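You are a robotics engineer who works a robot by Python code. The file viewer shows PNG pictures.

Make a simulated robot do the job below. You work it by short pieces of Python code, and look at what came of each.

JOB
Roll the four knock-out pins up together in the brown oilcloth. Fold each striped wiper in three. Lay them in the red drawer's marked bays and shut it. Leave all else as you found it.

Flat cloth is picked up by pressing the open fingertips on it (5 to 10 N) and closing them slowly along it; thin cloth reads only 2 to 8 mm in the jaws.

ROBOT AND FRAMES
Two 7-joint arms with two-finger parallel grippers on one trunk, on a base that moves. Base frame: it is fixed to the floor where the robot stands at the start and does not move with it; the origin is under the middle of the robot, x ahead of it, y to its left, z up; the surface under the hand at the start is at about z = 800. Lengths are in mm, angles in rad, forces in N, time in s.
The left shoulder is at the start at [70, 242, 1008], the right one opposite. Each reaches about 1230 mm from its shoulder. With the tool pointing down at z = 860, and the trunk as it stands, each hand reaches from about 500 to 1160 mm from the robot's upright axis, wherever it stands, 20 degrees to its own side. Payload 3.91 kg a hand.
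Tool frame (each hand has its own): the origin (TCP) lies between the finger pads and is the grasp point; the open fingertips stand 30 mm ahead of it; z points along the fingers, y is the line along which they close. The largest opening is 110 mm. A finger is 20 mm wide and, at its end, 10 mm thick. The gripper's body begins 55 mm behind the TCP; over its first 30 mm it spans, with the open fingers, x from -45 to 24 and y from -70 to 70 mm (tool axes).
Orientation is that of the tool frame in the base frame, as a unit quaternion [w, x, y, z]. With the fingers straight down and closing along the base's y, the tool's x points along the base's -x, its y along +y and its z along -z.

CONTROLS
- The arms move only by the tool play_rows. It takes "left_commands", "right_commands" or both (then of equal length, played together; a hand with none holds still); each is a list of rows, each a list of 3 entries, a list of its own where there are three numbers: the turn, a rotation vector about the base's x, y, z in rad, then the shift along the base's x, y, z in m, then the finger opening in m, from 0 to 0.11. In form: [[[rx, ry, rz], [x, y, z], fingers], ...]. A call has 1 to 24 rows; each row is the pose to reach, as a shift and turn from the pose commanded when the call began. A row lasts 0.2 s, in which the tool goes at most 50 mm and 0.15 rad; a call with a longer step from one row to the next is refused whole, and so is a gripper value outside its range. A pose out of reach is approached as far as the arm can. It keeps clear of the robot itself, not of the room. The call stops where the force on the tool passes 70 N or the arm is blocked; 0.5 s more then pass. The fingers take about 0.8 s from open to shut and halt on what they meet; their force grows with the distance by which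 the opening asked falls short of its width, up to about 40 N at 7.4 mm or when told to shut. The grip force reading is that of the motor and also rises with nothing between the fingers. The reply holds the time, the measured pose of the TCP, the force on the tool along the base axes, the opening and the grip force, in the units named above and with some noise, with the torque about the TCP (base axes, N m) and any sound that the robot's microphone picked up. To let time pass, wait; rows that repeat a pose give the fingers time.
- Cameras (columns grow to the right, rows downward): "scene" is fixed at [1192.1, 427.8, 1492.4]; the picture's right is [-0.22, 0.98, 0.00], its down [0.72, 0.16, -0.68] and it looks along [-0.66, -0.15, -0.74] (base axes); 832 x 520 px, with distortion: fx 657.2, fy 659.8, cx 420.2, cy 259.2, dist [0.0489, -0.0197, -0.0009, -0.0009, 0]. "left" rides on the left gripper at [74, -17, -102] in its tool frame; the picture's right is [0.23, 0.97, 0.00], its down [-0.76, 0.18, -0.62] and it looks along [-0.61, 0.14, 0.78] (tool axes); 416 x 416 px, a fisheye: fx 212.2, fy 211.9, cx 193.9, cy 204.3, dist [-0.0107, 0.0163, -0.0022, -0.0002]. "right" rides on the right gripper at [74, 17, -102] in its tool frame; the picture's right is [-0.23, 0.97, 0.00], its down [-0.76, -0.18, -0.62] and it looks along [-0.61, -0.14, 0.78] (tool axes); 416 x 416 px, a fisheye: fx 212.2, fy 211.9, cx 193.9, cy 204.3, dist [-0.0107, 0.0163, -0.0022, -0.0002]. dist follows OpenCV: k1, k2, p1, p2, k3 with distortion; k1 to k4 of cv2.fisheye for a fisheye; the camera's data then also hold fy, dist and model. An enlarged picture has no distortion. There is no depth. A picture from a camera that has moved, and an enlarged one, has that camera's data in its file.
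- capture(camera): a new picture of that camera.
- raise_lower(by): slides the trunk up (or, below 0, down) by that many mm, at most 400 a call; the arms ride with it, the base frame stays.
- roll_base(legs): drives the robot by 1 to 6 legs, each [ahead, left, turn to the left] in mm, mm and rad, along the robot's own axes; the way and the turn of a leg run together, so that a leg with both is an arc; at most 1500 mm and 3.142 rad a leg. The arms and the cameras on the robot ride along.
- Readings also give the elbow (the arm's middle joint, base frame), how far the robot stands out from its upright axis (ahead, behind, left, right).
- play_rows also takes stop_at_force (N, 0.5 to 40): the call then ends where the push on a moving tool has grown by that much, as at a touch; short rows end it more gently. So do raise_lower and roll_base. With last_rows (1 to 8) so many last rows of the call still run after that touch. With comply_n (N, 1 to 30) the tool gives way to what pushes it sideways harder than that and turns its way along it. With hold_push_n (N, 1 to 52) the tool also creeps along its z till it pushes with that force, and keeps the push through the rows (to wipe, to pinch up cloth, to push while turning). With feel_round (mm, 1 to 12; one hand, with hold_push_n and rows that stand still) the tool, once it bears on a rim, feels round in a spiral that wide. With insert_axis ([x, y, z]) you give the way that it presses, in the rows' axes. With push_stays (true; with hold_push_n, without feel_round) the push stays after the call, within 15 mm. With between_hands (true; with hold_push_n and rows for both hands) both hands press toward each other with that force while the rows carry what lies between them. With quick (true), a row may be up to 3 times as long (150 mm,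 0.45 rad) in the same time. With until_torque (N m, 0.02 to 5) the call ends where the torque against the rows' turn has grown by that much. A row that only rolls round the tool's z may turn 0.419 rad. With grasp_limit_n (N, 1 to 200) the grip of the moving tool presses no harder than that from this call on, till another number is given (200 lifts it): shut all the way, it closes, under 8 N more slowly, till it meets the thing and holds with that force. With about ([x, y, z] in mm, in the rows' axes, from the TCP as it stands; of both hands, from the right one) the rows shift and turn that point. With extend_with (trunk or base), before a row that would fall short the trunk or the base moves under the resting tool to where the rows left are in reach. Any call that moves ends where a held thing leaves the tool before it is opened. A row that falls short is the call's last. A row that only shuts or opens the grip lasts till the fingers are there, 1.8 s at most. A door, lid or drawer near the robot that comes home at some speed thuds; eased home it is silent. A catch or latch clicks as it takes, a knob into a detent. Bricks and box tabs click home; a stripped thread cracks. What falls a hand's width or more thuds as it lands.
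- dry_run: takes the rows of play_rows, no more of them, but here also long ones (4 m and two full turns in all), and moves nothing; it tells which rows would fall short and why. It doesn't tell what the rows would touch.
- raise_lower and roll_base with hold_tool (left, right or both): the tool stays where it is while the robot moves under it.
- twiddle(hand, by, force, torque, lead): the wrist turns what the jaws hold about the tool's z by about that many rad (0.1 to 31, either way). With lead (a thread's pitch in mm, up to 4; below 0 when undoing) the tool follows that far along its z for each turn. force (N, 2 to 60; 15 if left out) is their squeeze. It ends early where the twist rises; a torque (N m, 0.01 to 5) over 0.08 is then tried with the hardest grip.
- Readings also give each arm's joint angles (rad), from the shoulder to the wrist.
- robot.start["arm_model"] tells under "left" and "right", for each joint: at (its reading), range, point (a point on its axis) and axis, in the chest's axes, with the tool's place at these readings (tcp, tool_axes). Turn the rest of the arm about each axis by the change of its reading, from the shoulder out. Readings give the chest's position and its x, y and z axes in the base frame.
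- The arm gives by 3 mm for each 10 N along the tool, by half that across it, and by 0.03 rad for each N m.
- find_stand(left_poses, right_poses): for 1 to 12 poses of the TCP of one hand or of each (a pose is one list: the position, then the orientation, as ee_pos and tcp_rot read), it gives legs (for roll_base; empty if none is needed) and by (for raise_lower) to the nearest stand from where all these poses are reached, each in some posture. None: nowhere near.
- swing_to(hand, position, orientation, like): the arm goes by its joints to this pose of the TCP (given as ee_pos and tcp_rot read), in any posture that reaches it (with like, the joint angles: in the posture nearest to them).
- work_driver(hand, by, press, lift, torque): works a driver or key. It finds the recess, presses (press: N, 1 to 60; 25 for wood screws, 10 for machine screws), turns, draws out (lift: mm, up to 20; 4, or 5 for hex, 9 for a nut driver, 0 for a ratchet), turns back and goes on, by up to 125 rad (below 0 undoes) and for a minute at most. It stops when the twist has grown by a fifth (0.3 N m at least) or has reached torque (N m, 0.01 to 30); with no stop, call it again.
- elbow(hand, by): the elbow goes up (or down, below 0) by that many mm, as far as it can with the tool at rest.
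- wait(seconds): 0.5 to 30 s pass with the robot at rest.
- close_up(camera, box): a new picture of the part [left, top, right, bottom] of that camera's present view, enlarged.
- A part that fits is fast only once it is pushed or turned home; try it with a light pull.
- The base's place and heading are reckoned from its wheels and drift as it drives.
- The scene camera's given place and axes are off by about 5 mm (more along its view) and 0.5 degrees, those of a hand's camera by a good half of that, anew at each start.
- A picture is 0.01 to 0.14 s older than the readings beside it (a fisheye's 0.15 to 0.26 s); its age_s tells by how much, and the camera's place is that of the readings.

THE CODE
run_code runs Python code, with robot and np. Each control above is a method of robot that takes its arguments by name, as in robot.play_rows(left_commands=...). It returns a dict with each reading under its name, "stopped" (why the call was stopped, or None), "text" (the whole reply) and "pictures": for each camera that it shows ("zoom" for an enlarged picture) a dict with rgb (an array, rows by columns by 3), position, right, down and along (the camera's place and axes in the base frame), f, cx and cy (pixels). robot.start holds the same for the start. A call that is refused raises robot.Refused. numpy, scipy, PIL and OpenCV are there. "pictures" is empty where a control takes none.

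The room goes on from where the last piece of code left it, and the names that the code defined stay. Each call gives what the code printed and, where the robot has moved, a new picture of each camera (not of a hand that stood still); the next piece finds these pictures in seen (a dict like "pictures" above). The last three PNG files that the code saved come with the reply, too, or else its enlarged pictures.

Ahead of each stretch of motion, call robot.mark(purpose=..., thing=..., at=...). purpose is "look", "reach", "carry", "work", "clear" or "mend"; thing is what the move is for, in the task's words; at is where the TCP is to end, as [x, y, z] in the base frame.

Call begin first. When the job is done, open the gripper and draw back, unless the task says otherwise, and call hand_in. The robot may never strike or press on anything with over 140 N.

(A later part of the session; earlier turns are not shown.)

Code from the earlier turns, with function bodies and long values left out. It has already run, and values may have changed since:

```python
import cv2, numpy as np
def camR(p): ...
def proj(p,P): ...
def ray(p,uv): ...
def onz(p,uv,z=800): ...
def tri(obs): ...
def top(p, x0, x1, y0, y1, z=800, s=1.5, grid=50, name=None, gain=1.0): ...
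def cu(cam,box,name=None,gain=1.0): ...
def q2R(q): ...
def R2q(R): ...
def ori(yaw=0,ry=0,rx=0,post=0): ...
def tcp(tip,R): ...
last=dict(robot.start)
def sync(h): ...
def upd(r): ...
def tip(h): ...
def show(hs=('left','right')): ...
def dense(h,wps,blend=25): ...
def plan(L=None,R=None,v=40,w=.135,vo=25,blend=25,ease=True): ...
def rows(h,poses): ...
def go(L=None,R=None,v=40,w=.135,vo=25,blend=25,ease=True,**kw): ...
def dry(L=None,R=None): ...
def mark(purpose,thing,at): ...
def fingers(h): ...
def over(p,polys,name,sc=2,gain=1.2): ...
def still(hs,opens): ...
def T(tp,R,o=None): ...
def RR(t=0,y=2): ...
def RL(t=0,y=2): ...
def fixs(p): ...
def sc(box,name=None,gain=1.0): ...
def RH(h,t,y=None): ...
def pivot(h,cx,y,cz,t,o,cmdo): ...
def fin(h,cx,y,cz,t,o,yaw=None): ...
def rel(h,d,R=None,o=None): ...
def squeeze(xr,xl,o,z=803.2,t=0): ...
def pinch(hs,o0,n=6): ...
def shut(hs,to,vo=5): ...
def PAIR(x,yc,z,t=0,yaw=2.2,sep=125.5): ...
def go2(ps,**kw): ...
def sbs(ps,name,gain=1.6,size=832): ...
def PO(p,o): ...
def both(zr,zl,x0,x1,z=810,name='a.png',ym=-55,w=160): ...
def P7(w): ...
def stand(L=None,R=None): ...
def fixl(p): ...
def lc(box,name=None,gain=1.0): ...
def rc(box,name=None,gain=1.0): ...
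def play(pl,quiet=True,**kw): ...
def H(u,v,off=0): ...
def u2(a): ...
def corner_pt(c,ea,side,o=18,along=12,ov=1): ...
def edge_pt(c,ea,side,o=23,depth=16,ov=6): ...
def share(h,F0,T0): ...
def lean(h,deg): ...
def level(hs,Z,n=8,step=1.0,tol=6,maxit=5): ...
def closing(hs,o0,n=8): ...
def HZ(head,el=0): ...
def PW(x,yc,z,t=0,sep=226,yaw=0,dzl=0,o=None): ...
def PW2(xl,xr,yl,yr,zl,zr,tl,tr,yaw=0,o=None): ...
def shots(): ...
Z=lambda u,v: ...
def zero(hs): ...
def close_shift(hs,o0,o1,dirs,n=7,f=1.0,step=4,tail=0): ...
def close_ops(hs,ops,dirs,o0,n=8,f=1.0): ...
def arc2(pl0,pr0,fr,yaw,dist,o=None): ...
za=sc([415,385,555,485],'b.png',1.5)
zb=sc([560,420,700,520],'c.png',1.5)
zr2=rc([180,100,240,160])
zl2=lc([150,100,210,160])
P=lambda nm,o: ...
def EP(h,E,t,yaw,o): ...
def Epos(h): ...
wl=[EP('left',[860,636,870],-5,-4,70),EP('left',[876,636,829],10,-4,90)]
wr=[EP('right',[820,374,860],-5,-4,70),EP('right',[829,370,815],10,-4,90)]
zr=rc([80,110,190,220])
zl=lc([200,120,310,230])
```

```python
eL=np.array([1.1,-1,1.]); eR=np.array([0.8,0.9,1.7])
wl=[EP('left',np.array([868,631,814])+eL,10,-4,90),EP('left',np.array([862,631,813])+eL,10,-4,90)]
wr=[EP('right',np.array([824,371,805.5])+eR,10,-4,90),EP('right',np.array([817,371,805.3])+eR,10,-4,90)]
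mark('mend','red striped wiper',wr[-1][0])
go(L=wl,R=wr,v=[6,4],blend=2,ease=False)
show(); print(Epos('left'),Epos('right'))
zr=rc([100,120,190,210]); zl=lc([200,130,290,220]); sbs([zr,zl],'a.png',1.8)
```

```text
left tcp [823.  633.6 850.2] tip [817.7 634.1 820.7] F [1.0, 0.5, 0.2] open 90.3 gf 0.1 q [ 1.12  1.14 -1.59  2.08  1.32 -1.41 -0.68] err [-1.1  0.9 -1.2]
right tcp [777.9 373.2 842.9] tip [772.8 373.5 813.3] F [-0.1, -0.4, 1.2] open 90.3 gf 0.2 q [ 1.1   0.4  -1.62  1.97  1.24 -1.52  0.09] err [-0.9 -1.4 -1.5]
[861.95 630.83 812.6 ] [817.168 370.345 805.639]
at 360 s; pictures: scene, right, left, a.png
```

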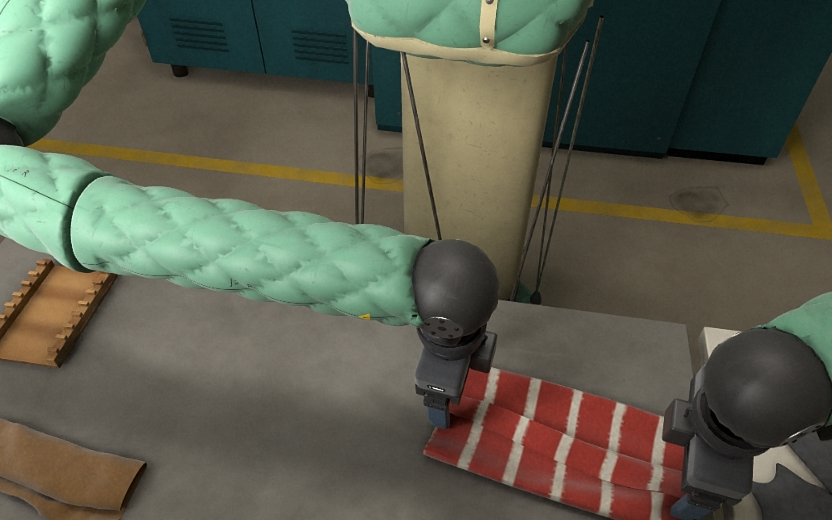

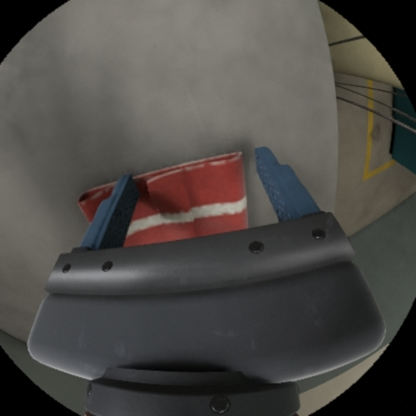

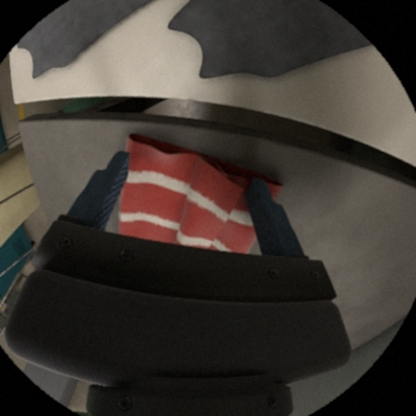

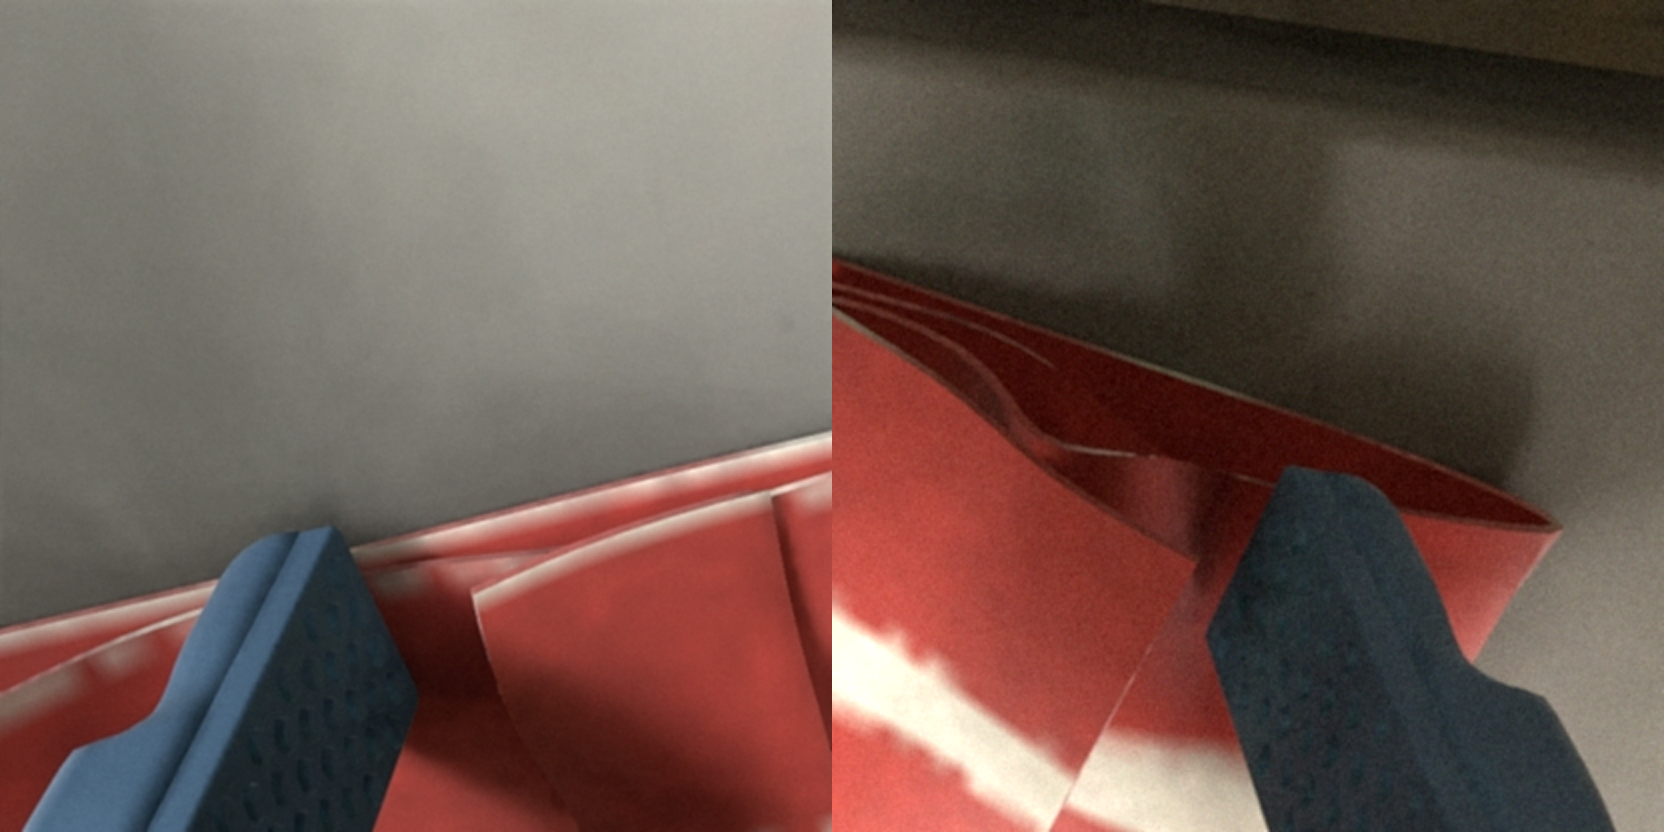

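```python
eR=np.array([0.8,1.2,1.7])
wl=[EP('left',np.array([860,631,816])+eL,10,-4,90),EP('left',np.array([851,631,817])+eL,10,-4,90)]
wr=[EP('right',np.array([817,373,807.2])+eR,10,-4,90),EP('right',np.array([806,373,807.2])+eR,10,-4,90)]
go(L=wl,R=wr,v=[4,5],blend=1,ease=False)
show(); print(Epos('left'),Epos('right'))
zr=rc([100,120,190,210]); zl=lc([200,130,290,220]); sbs([zr,zl],'a.png',1.8)
```

```text
left tcp [812.4 633.  854.7] tip [807.1 633.5 825.2] F [1.0, 0.6, -0.3] open 90.3 gf 0.0 q [ 1.12  1.16 -1.59  2.1   1.32 -1.41 -0.67] err [-0.7  0.3 -0.7]
right tcp [767.2 375.6 844.5] tip [762.  375.9 815. ] F [0.1, -0.3, 0.0] open 90.3 gf 0.0 q [ 1.09  0.39 -1.62  1.99  1.24 -1.52  0.11] err [-0.6 -1.3 -1.8]
[851.35 630.23 817.1 ] [806.363 372.749 807.128]
at 362 s; pictures: scene, right, left, a.png
```

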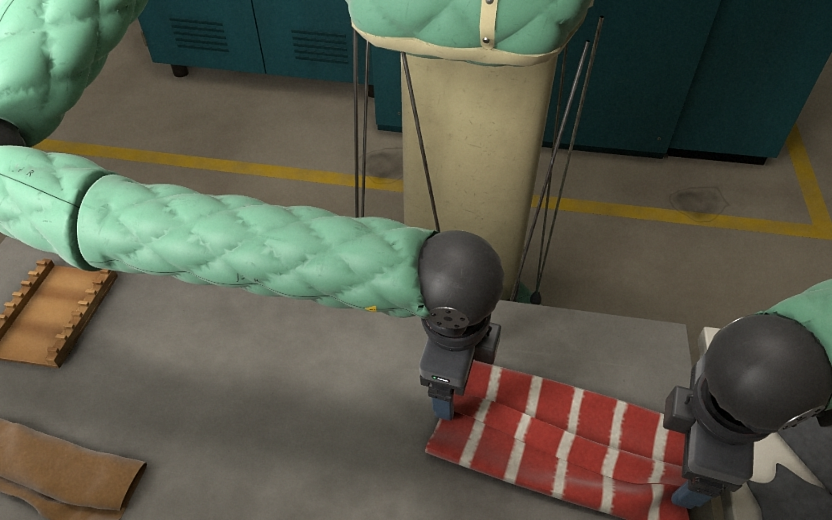

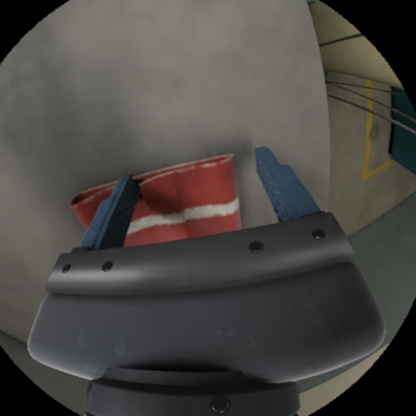

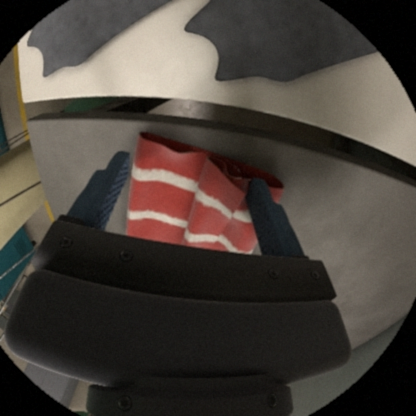

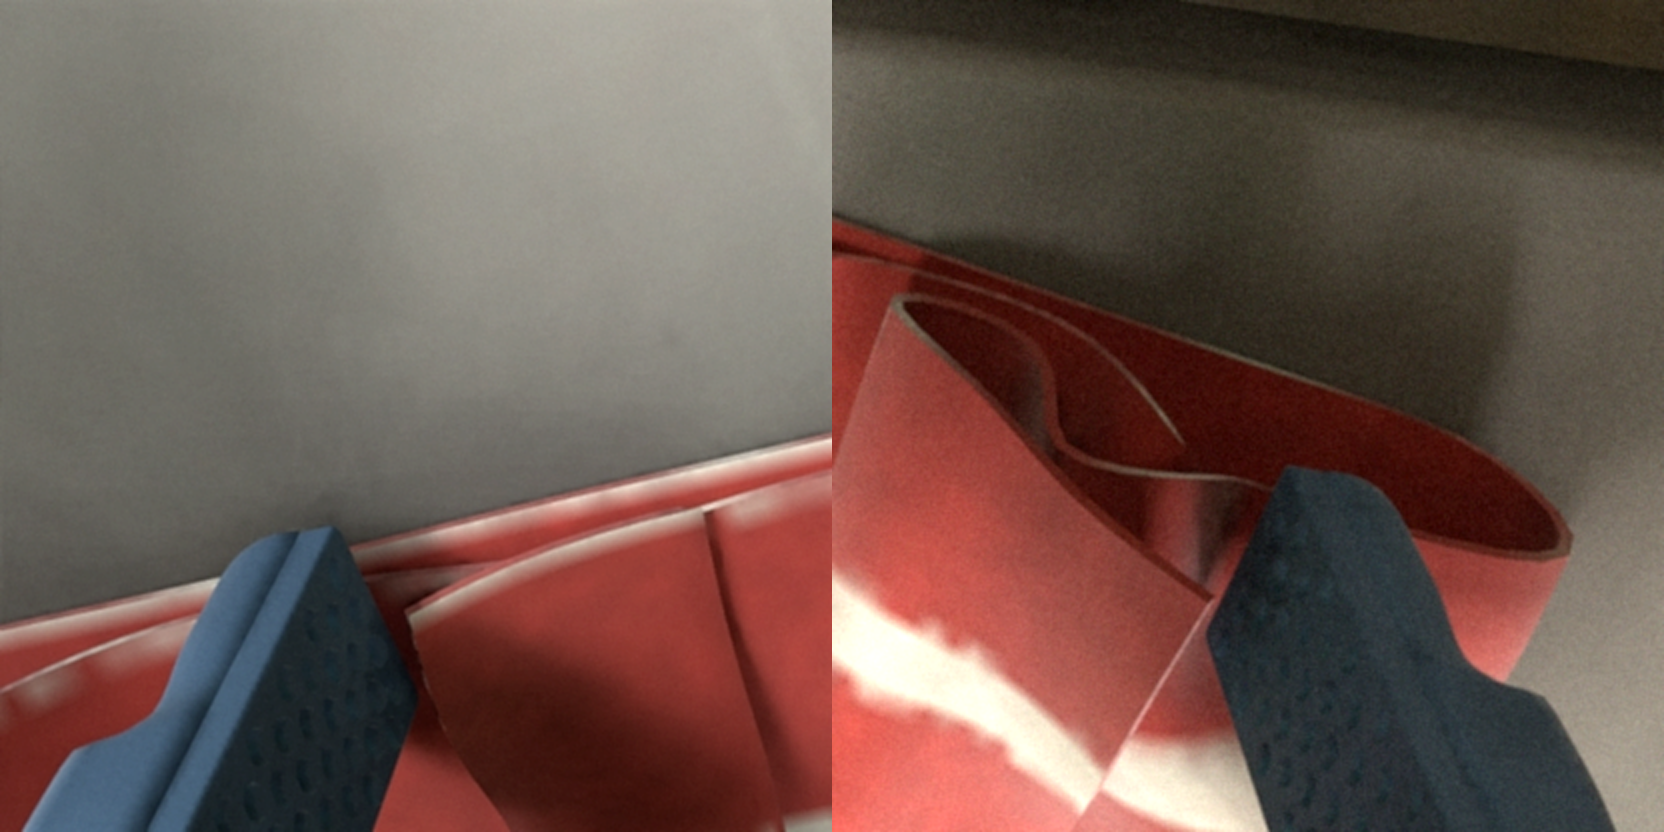

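```python
wl=[EP('left',np.array([846,631,822])+eL,13,-4,90),EP('left',np.array([838,631,830])+eL,16,-4,90)]
wr=[EP('right',np.array([802,373,812])+eR,13,-4,90),EP('right',np.array([795,373.5,820])+eR,16,-4,90)]
go(L=wl,R=wr,v=5,blend=2,ease=False)
show(); print(Epos('left'),Epos('right'))
zr=rc([100,110,210,220]); zl=lc([180,120,290,230]); sbs([zr,zl],'a.png',1.8)
z1=sc([410,340,720,520],'s.png',1.4)
```

```text
left tcp [803.7 633.1 871.2] tip [795.2 633.7 842.4] F [0.5, 0.9, 0.1] open 90.3 gf 0.1 q [ 1.16  1.15 -1.61  2.09  1.44 -1.48 -0.69] err [-0.5  0.7 -1. ]
right tcp [760.  375.5 860.9] tip [751.9 376.  832. ] F [0.2, -0.3, -0.4] open 90.3 gf 0.0 q [ 1.1   0.4  -1.59  1.99  1.36 -1.54  0.09] err [-0.9 -1.6 -2. ]
[838.425 630.495 829.656] [795.256 372.882 819.806]
at 363 s; pictures: scene, right, left, a.png, s.png
```

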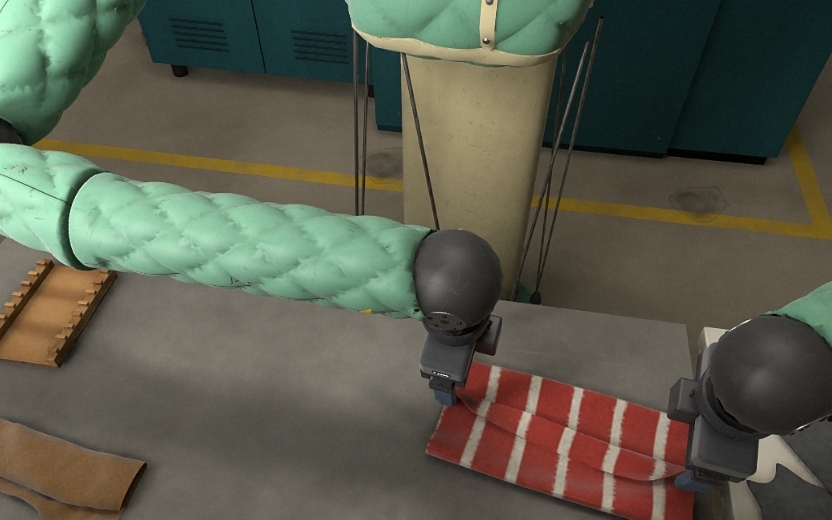

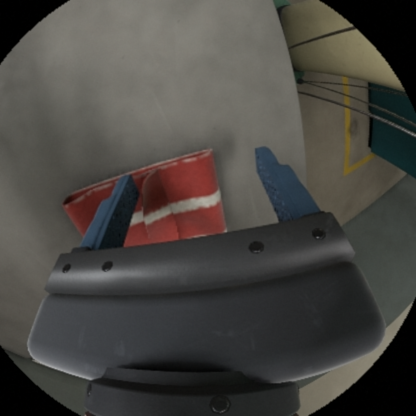

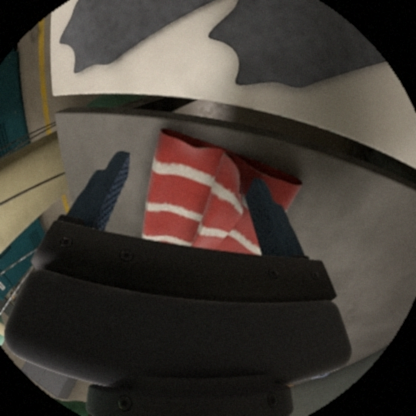

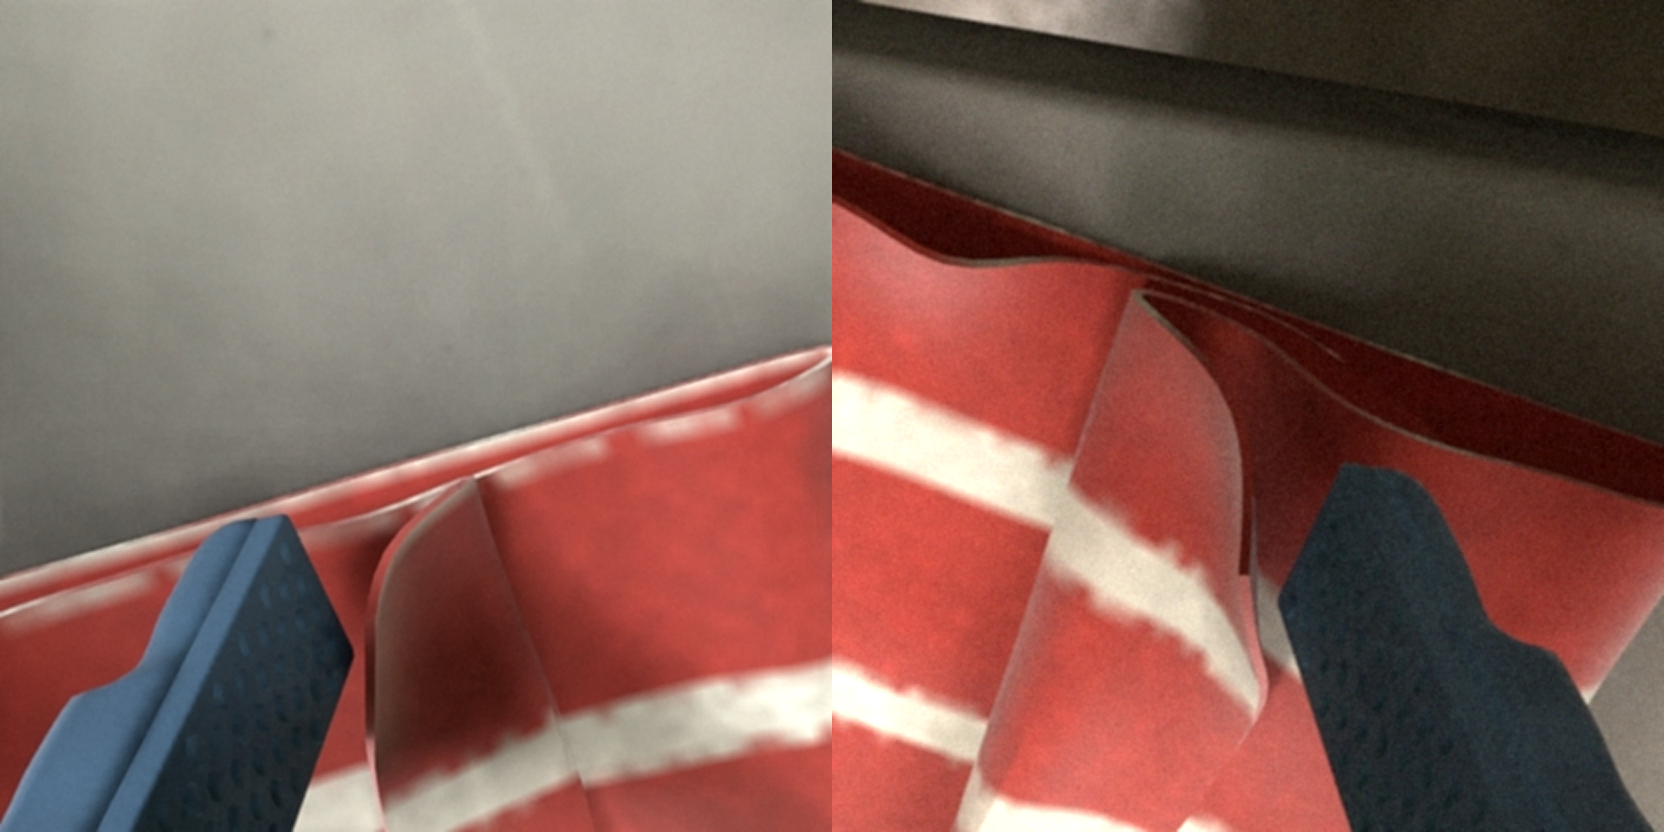

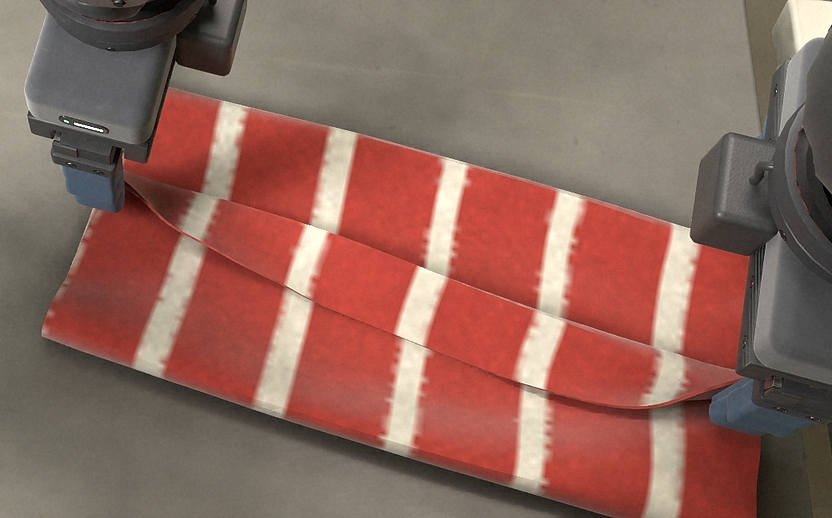

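```python
def onpad(h,z,uv,off=4):
    R=q2R(last[h+'_tcp_rot']); c=R.apply([0,1 if h=='left' else -1,0]); p0=Epos(h)-off*c
    r=ray(z,uv)[0]; o=np.array(z['position']); t=(p0-o)@c/(r@c); X=o+t*r
    return np.round(X,1), np.round(R.inv().apply(X-Epos(h)),1)
for off in (2,3,4,5): print(off,onpad('right',zr,H(370,740),off),onpad('left',zl,H(1245,575,832),off))
za=sc([425,365,505,425],'b.png',1.6)
for y in (370,372,374): 
    r=ray(zr,H(370,740))[0]; o=np.array(zr['position']); print(np.round(o+r*(y-o[1])/r[1],1))
for y in (632,636,640): 
    r=ray(zl,H(1245,575,832))[0]; o=np.array(zl['position']); print(np.round(o+r*(y-o[1])/r[1],1))
print(onz(zr,H(476,478),804.5),onz(zl,H(1137,290,832),806))
```

```text
2 (array([797.9, 387.6, 832.7]), array([-14.8,   2. , -12.9])) (array([833.9, 617.8, 824.6]), array([-13. ,  -2. ,   5.9]))
3 (array([797.3, 386.1, 834.9]), array([-13.3,   3. , -14.9])) (array([833.7, 619.3, 827.1]), array([-11.5,  -3. ,   3.6]))
4 (array([796.8, 384.7, 837.1]), array([-11.9,   4. , -16.9])) (array([833.5, 620.8, 829.6]), array([-10. ,  -4. ,   1.3]))
5 (array([796.3, 383.3, 839.3]), array([-10.4,   5. , -18.9])) (array([833.3, 622.3, 832.1]), array([-8.6, -5. , -1.1]))
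[791.4 370.  860.1]
[792.2 372.  856.9]
[792.9 374.  853.8]
[832.1 632.  848.4]
[831.6 636.  855. ]
[831.1 640.  861.7]
[[776.377 376.413 804.5  ]] [[811.612 641.033 806.   ]]
at 363 s; pictures: b.png
```

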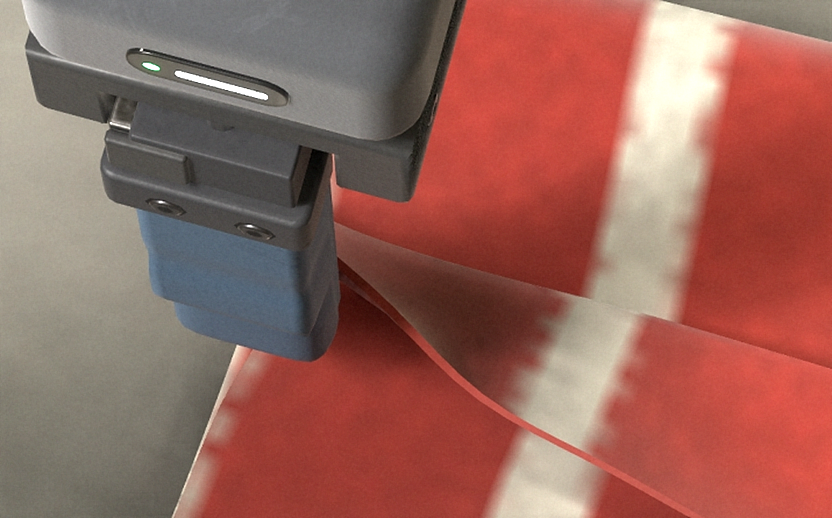

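```python
ER=np.array([794,390,818.5]); EL=np.array([835,619,821.5])
go(L=[EP('left',EL+eL,14,-4,90)],R=[EP('right',ER+eR,14,-4,90)],v=6,ease=False)
zr=rc([100,110,210,220]); zl=lc([180,120,290,230]); sbs([zr,zl],'a.png',1.8)
show(); print(Epos('left'),Epos('right'))
z1=sc([410,340,720,520],'s.png',1.4)
```

```text
left tcp [799.3 621.4 861.9] tip [791.9 621.9 832.8] F [1.2, 0.8, 0.2] open 90.3 gf 0.0 q [ 1.15  1.14 -1.61  2.11  1.39 -1.45 -0.65] err [-0.5  0.9 -0.6]
right tcp [758.  392.4 858.1] tip [750.7 392.9 829. ] F [-0.2, -0.2, 0.1] open 90.3 gf 0.1 q [ 1.1   0.37 -1.6   1.98  1.32 -1.54  0.11] err [-0.5 -1.3 -2.1]
[835.483 618.75  821.622] [794.419 389.801 818.033]
at 364 s; pictures: scene, right, left, a.png, s.png
```

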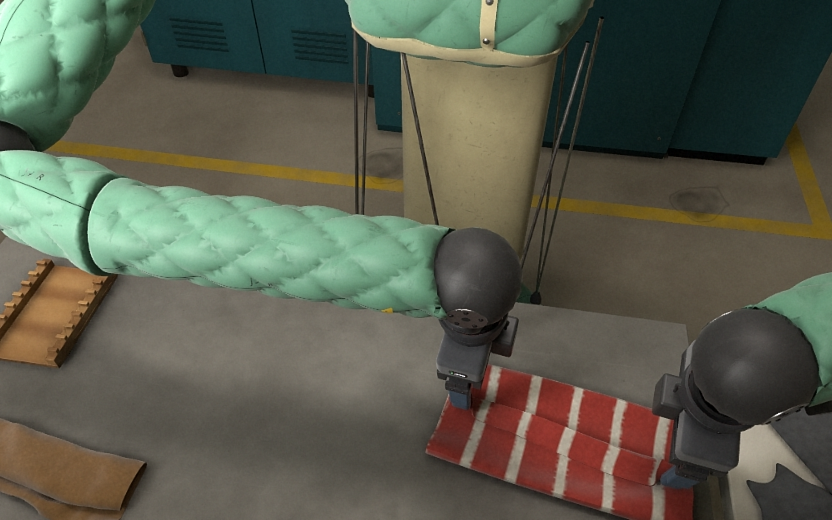

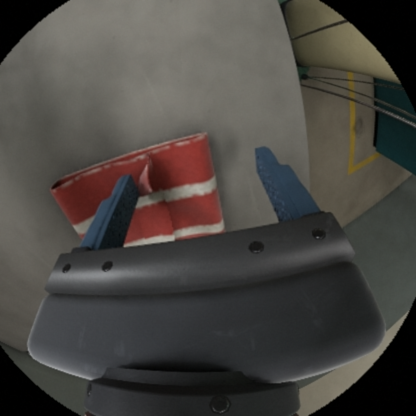

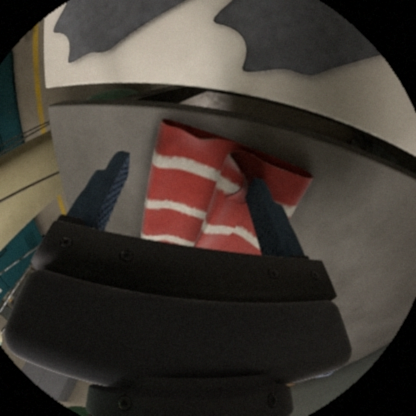

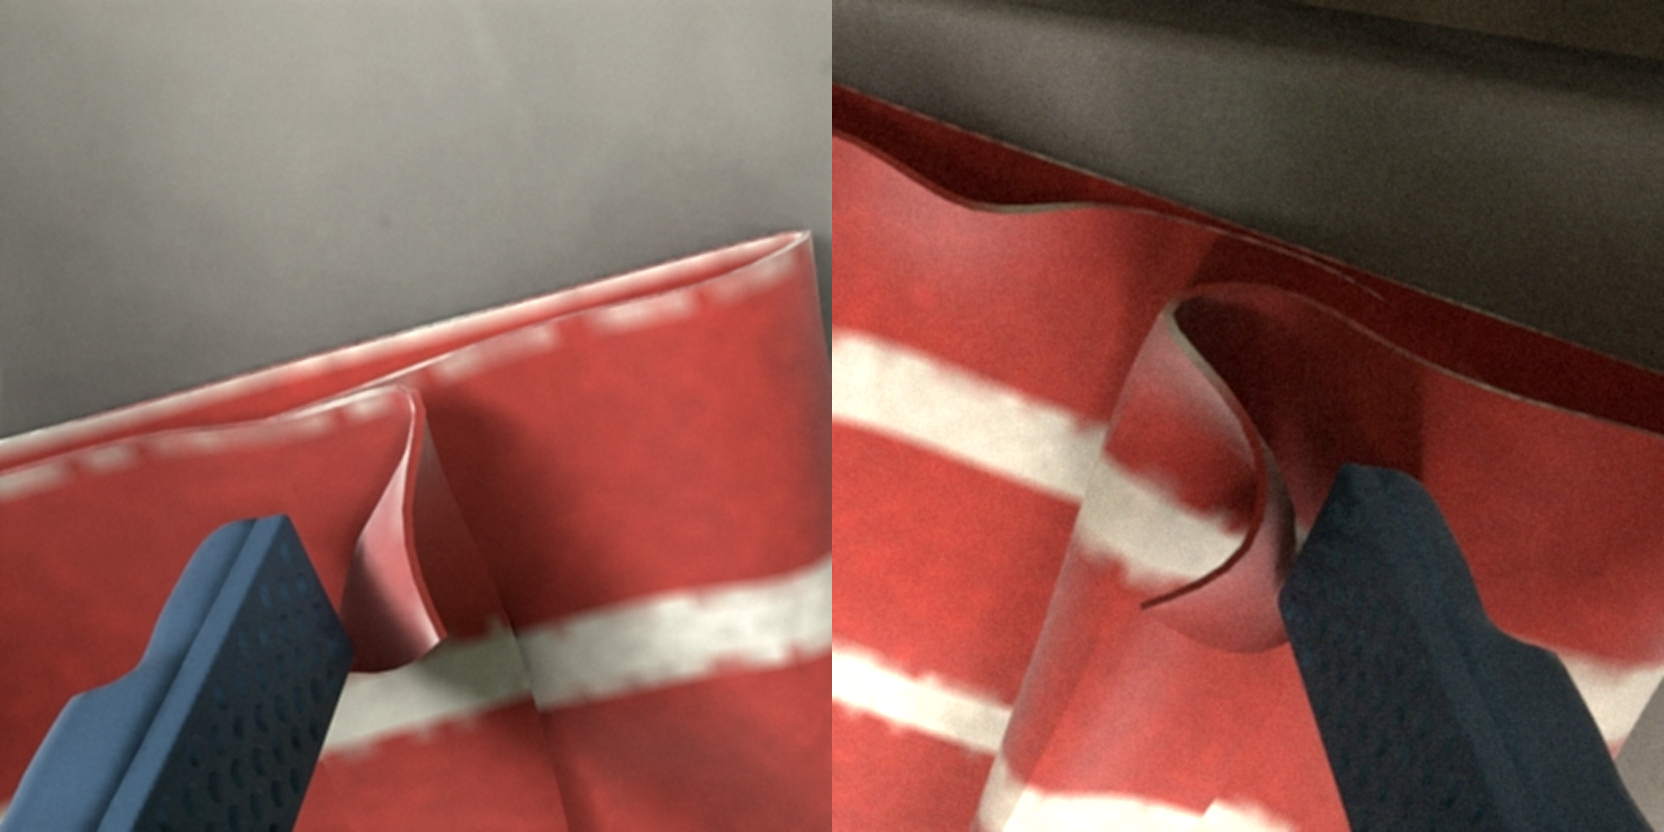

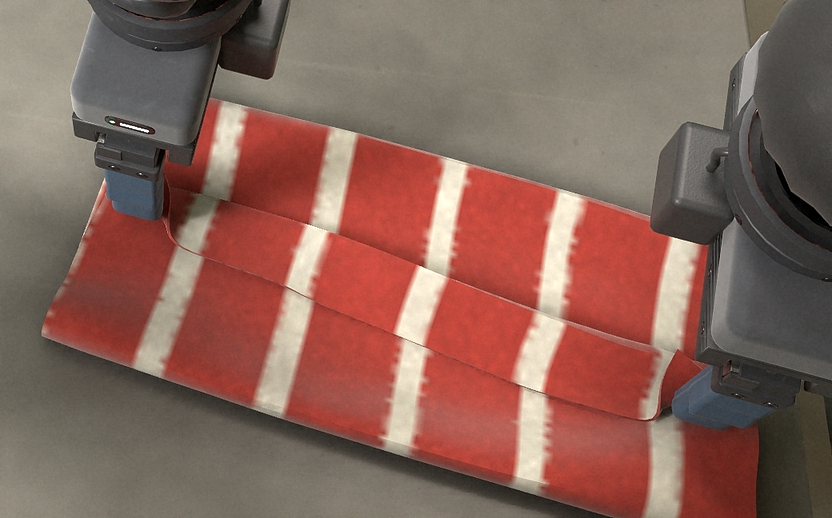

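```python
wl=[EP('left',np.array([827,620,816.5])+eL,20,-4,45),EP('left',np.array([819,620,815.5])+eL,20,-4,13)]
wr=[EP('right',np.array([790,390,813])+eR,20,-4,45),EP('right',np.array([786.5,390,812])+eR,20,-4,13)]
go(L=wl,R=wr,v=12,vo=14,blend=3,ease=False)
show(); print(Epos('left'),Epos('right'))
zr=rc([140,110,250,220]); zl=lc([140,110,250,220]); sbs([zr,zl],'a.png',1.8)
```

```text
left tcp [823.5 619.  845.9] tip [813.1 619.8 817.8] F [0.9, 0.0, -0.2] open 12.6 gf 0.0 q [ 1.14  1.08 -1.61  2.    1.47 -1.51 -0.7 ] err [-0.7  0.3 -1. ]
right tcp [790.4 389.9 842.4] tip [780.2 390.5 814.2] F [-0.1, -0.3, 0.3] open 12.6 gf 0.1 q [ 1.08  0.36 -1.57  1.86  1.42 -1.54 -0.  ] err [-1.  -1.  -1.7]
[819.017 619.41  815.578] [786.083 390.048 812.051]
at 365 s; pictures: scene, right, left, a.png
```

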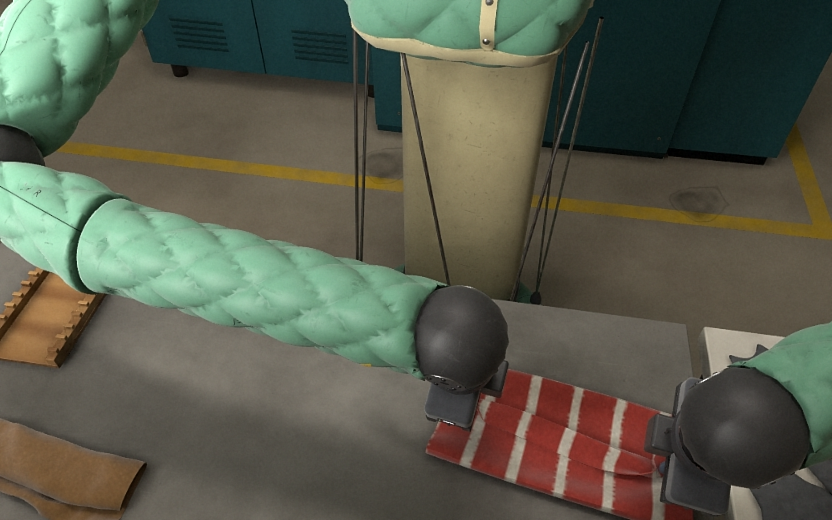

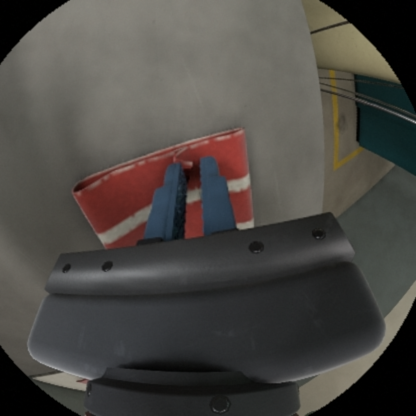

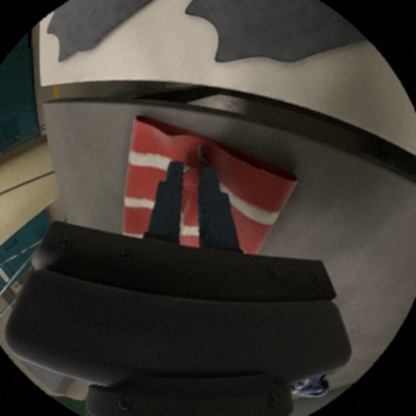

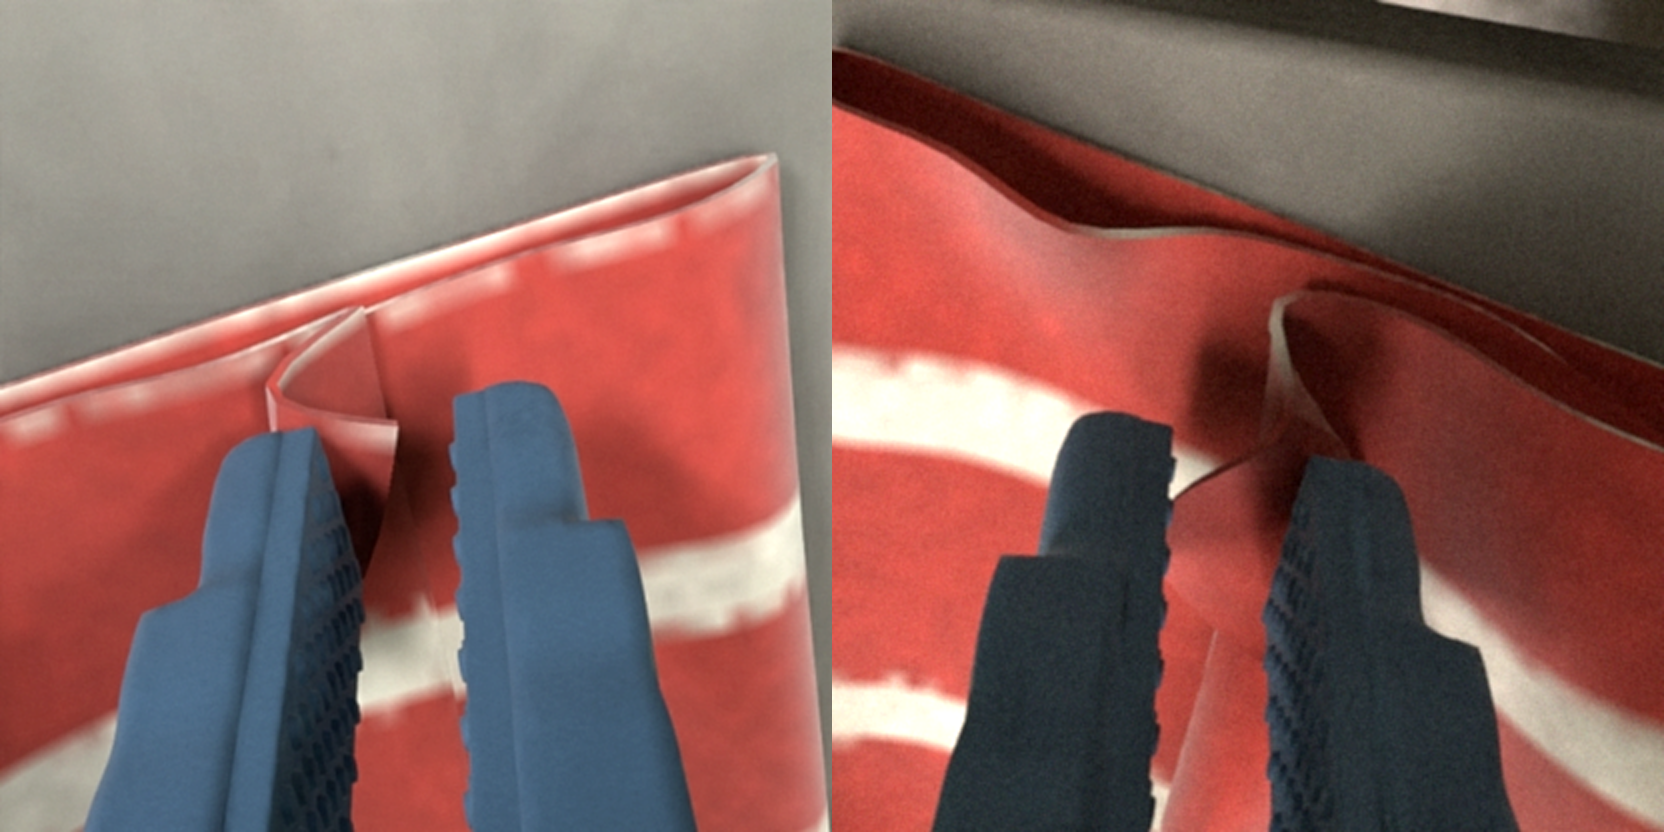

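```python
z1=sc([410,340,720,520],'s.png',1.4)
za=sc([455,375,535,435],'b.png',1.6); zb=sc([600,430,690,490],'c.png',1.6)
```

```text
at 366 s; pictures: s.png, b.png, c.png
```

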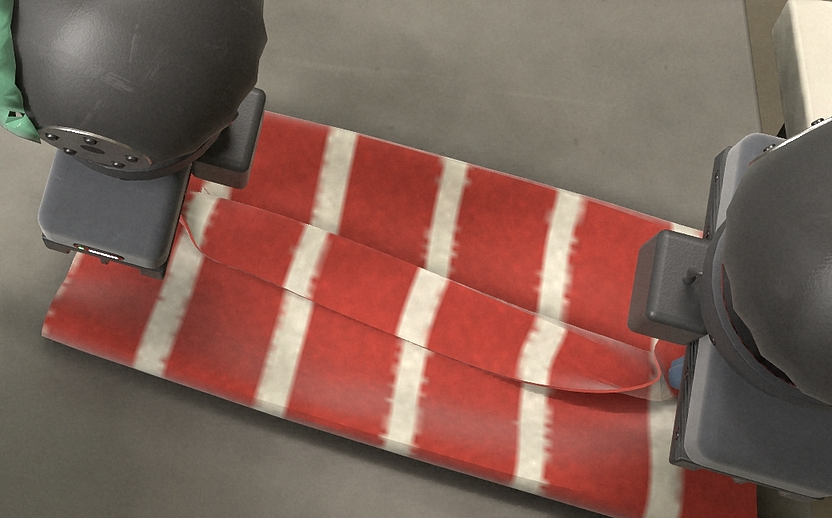

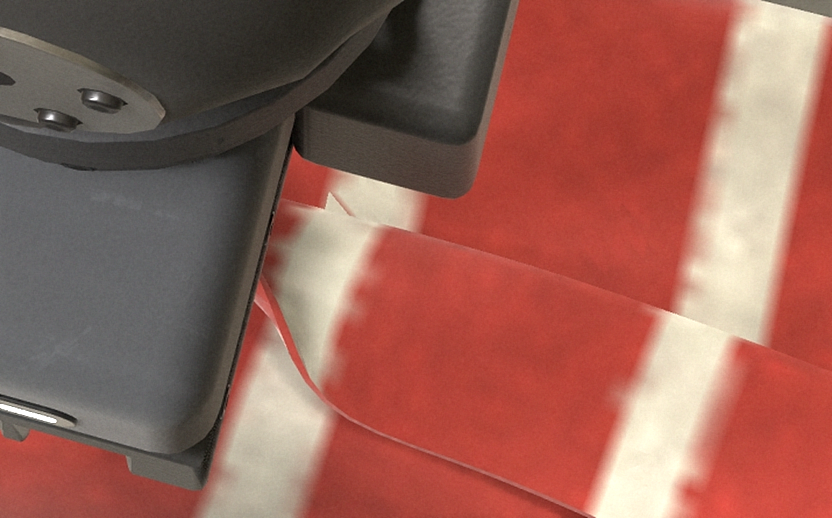

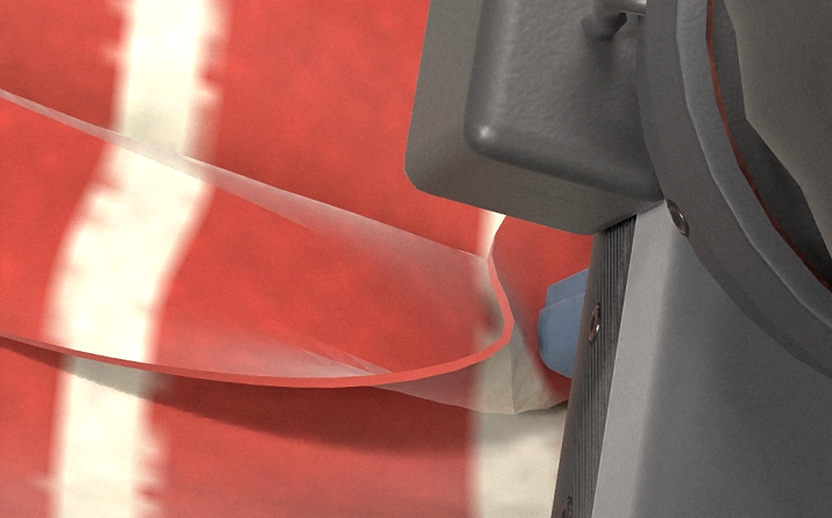

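```python
wl=[EP('left',np.array([800,624,817])+eL,20,-4,13),EP('left',np.array([784,630,821])+eL,18,-4,13),EP('left',np.array([778,630,860])+eL,5,-4,26)]
wr=[EP('right',np.array([768,387,812])+eR,20,-4,13),EP('right',np.array([750,384,816])+eR,18,-4,13),EP('right',np.array([746,384,856])+eR,5,-4,26)]
mark('mend','red striped wiper',wr[-1][0])
go(L=wl,R=wr,v=[8,8,16],vo=14,blend=4,ease=False)
show()
zr=rc([110,90,250,230]); zl=lc([140,90,280,230]); sbs([zr,zl],'a.png',1.8)
z1=sc([410,340,720,520],'s.png',1.4)
```

```text
left tcp [767.1 630.7 891.4] tip [764.3 631.1 861.5] F [0.9, 1.0, 0.0] open 25.5 gf 0.0 q [ 1.13  1.24 -1.58  2.26  1.25 -1.39 -0.59] err [-1.7  1.  -0.6]
right tcp [734.8 385.3 887.6] tip [732.1 385.4 857.7] F [-0.2, -0.1, -0.5] open 26.3 gf 0.0 q [ 1.14  0.37 -1.63  2.1   1.19 -1.57  0.24] err [-1.7 -0.6 -1.1]
at 368 s; pictures: scene, right, left, a.png, s.png
```

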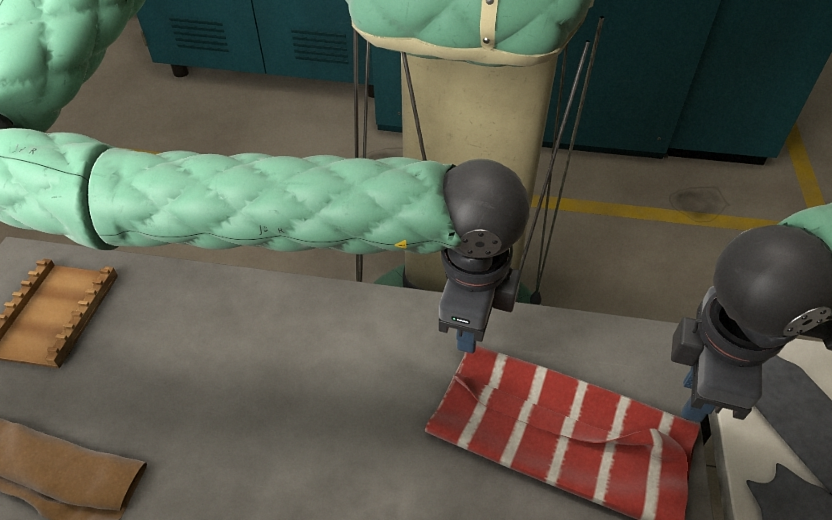

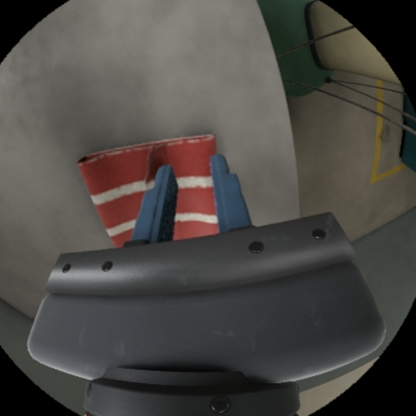

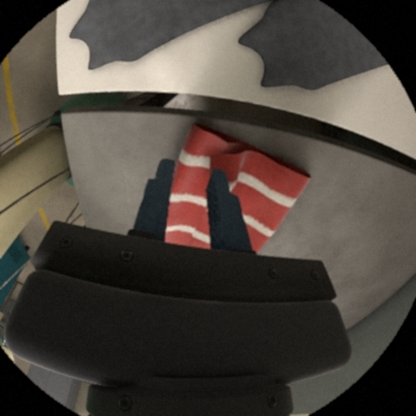

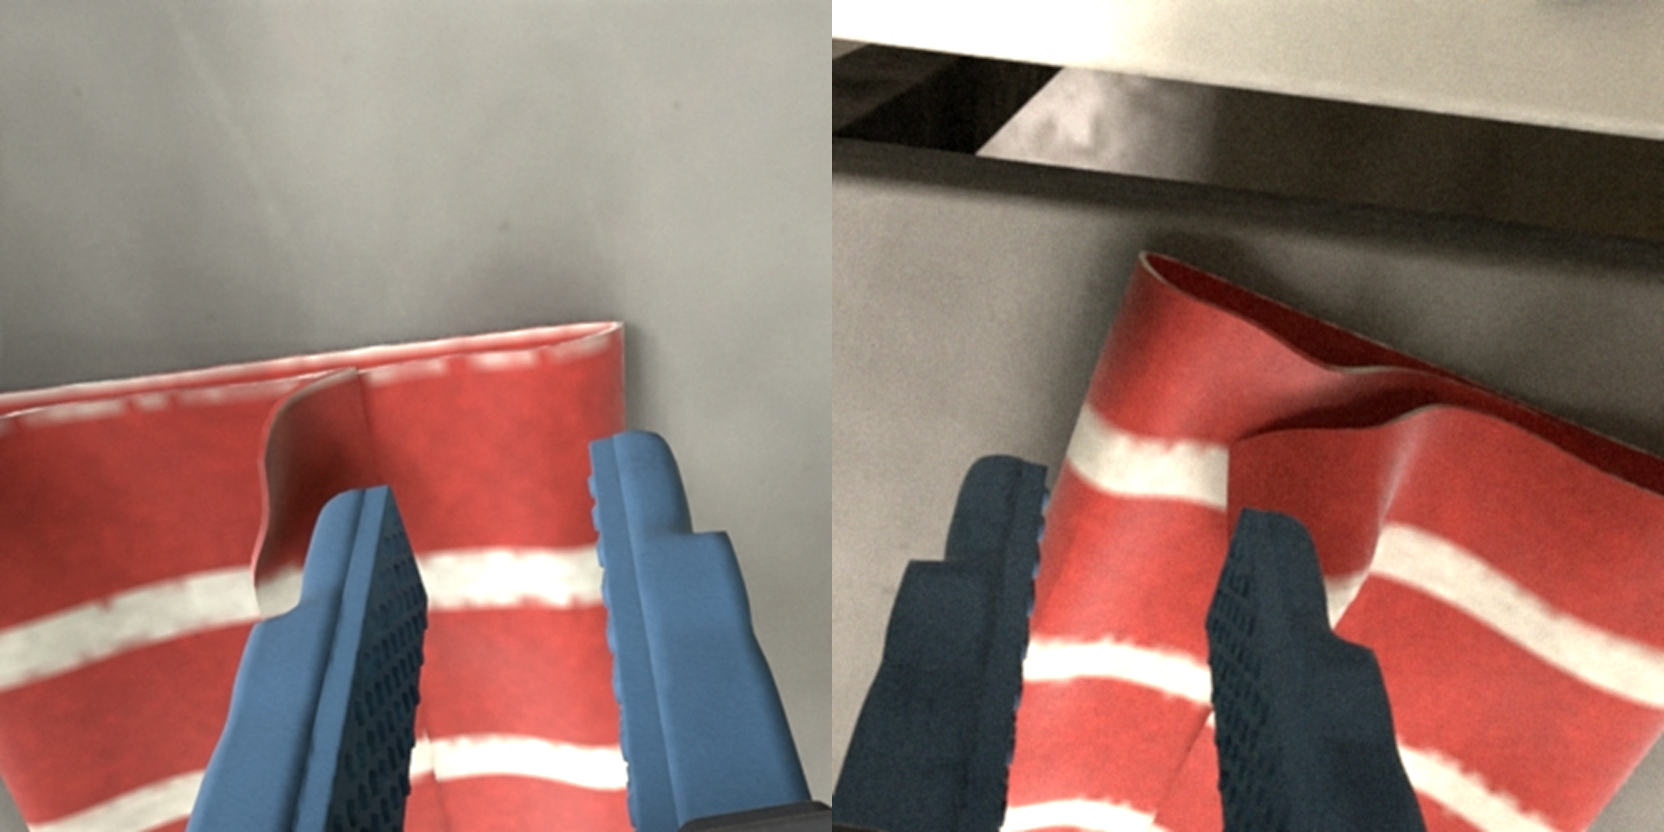

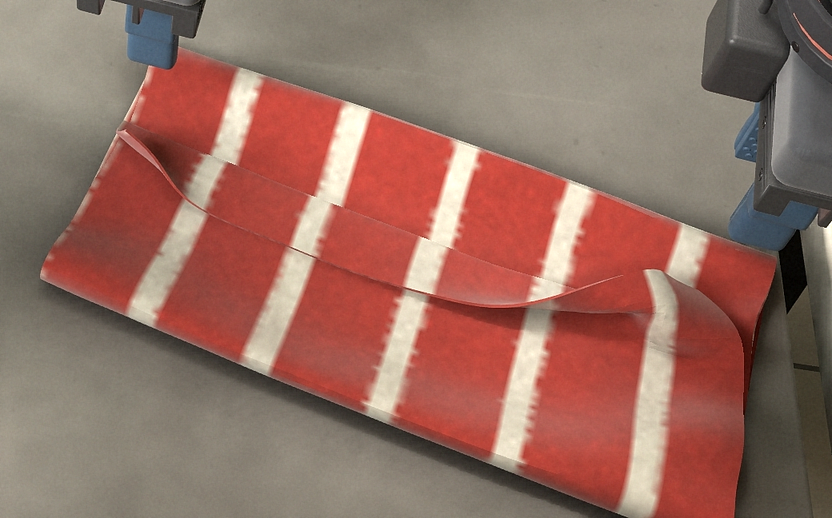

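```python
za=sc([440,360,520,420],'b.png',1.6); zb=sc([600,410,700,475],'c.png',1.6)
zr2=rc([135,135,185,205]); zl2=lc([195,130,265,200]); sbs([zr2,zl2],'a.png',2.0)
```

```text
at 368 s; pictures: b.png, c.png, a.png
```

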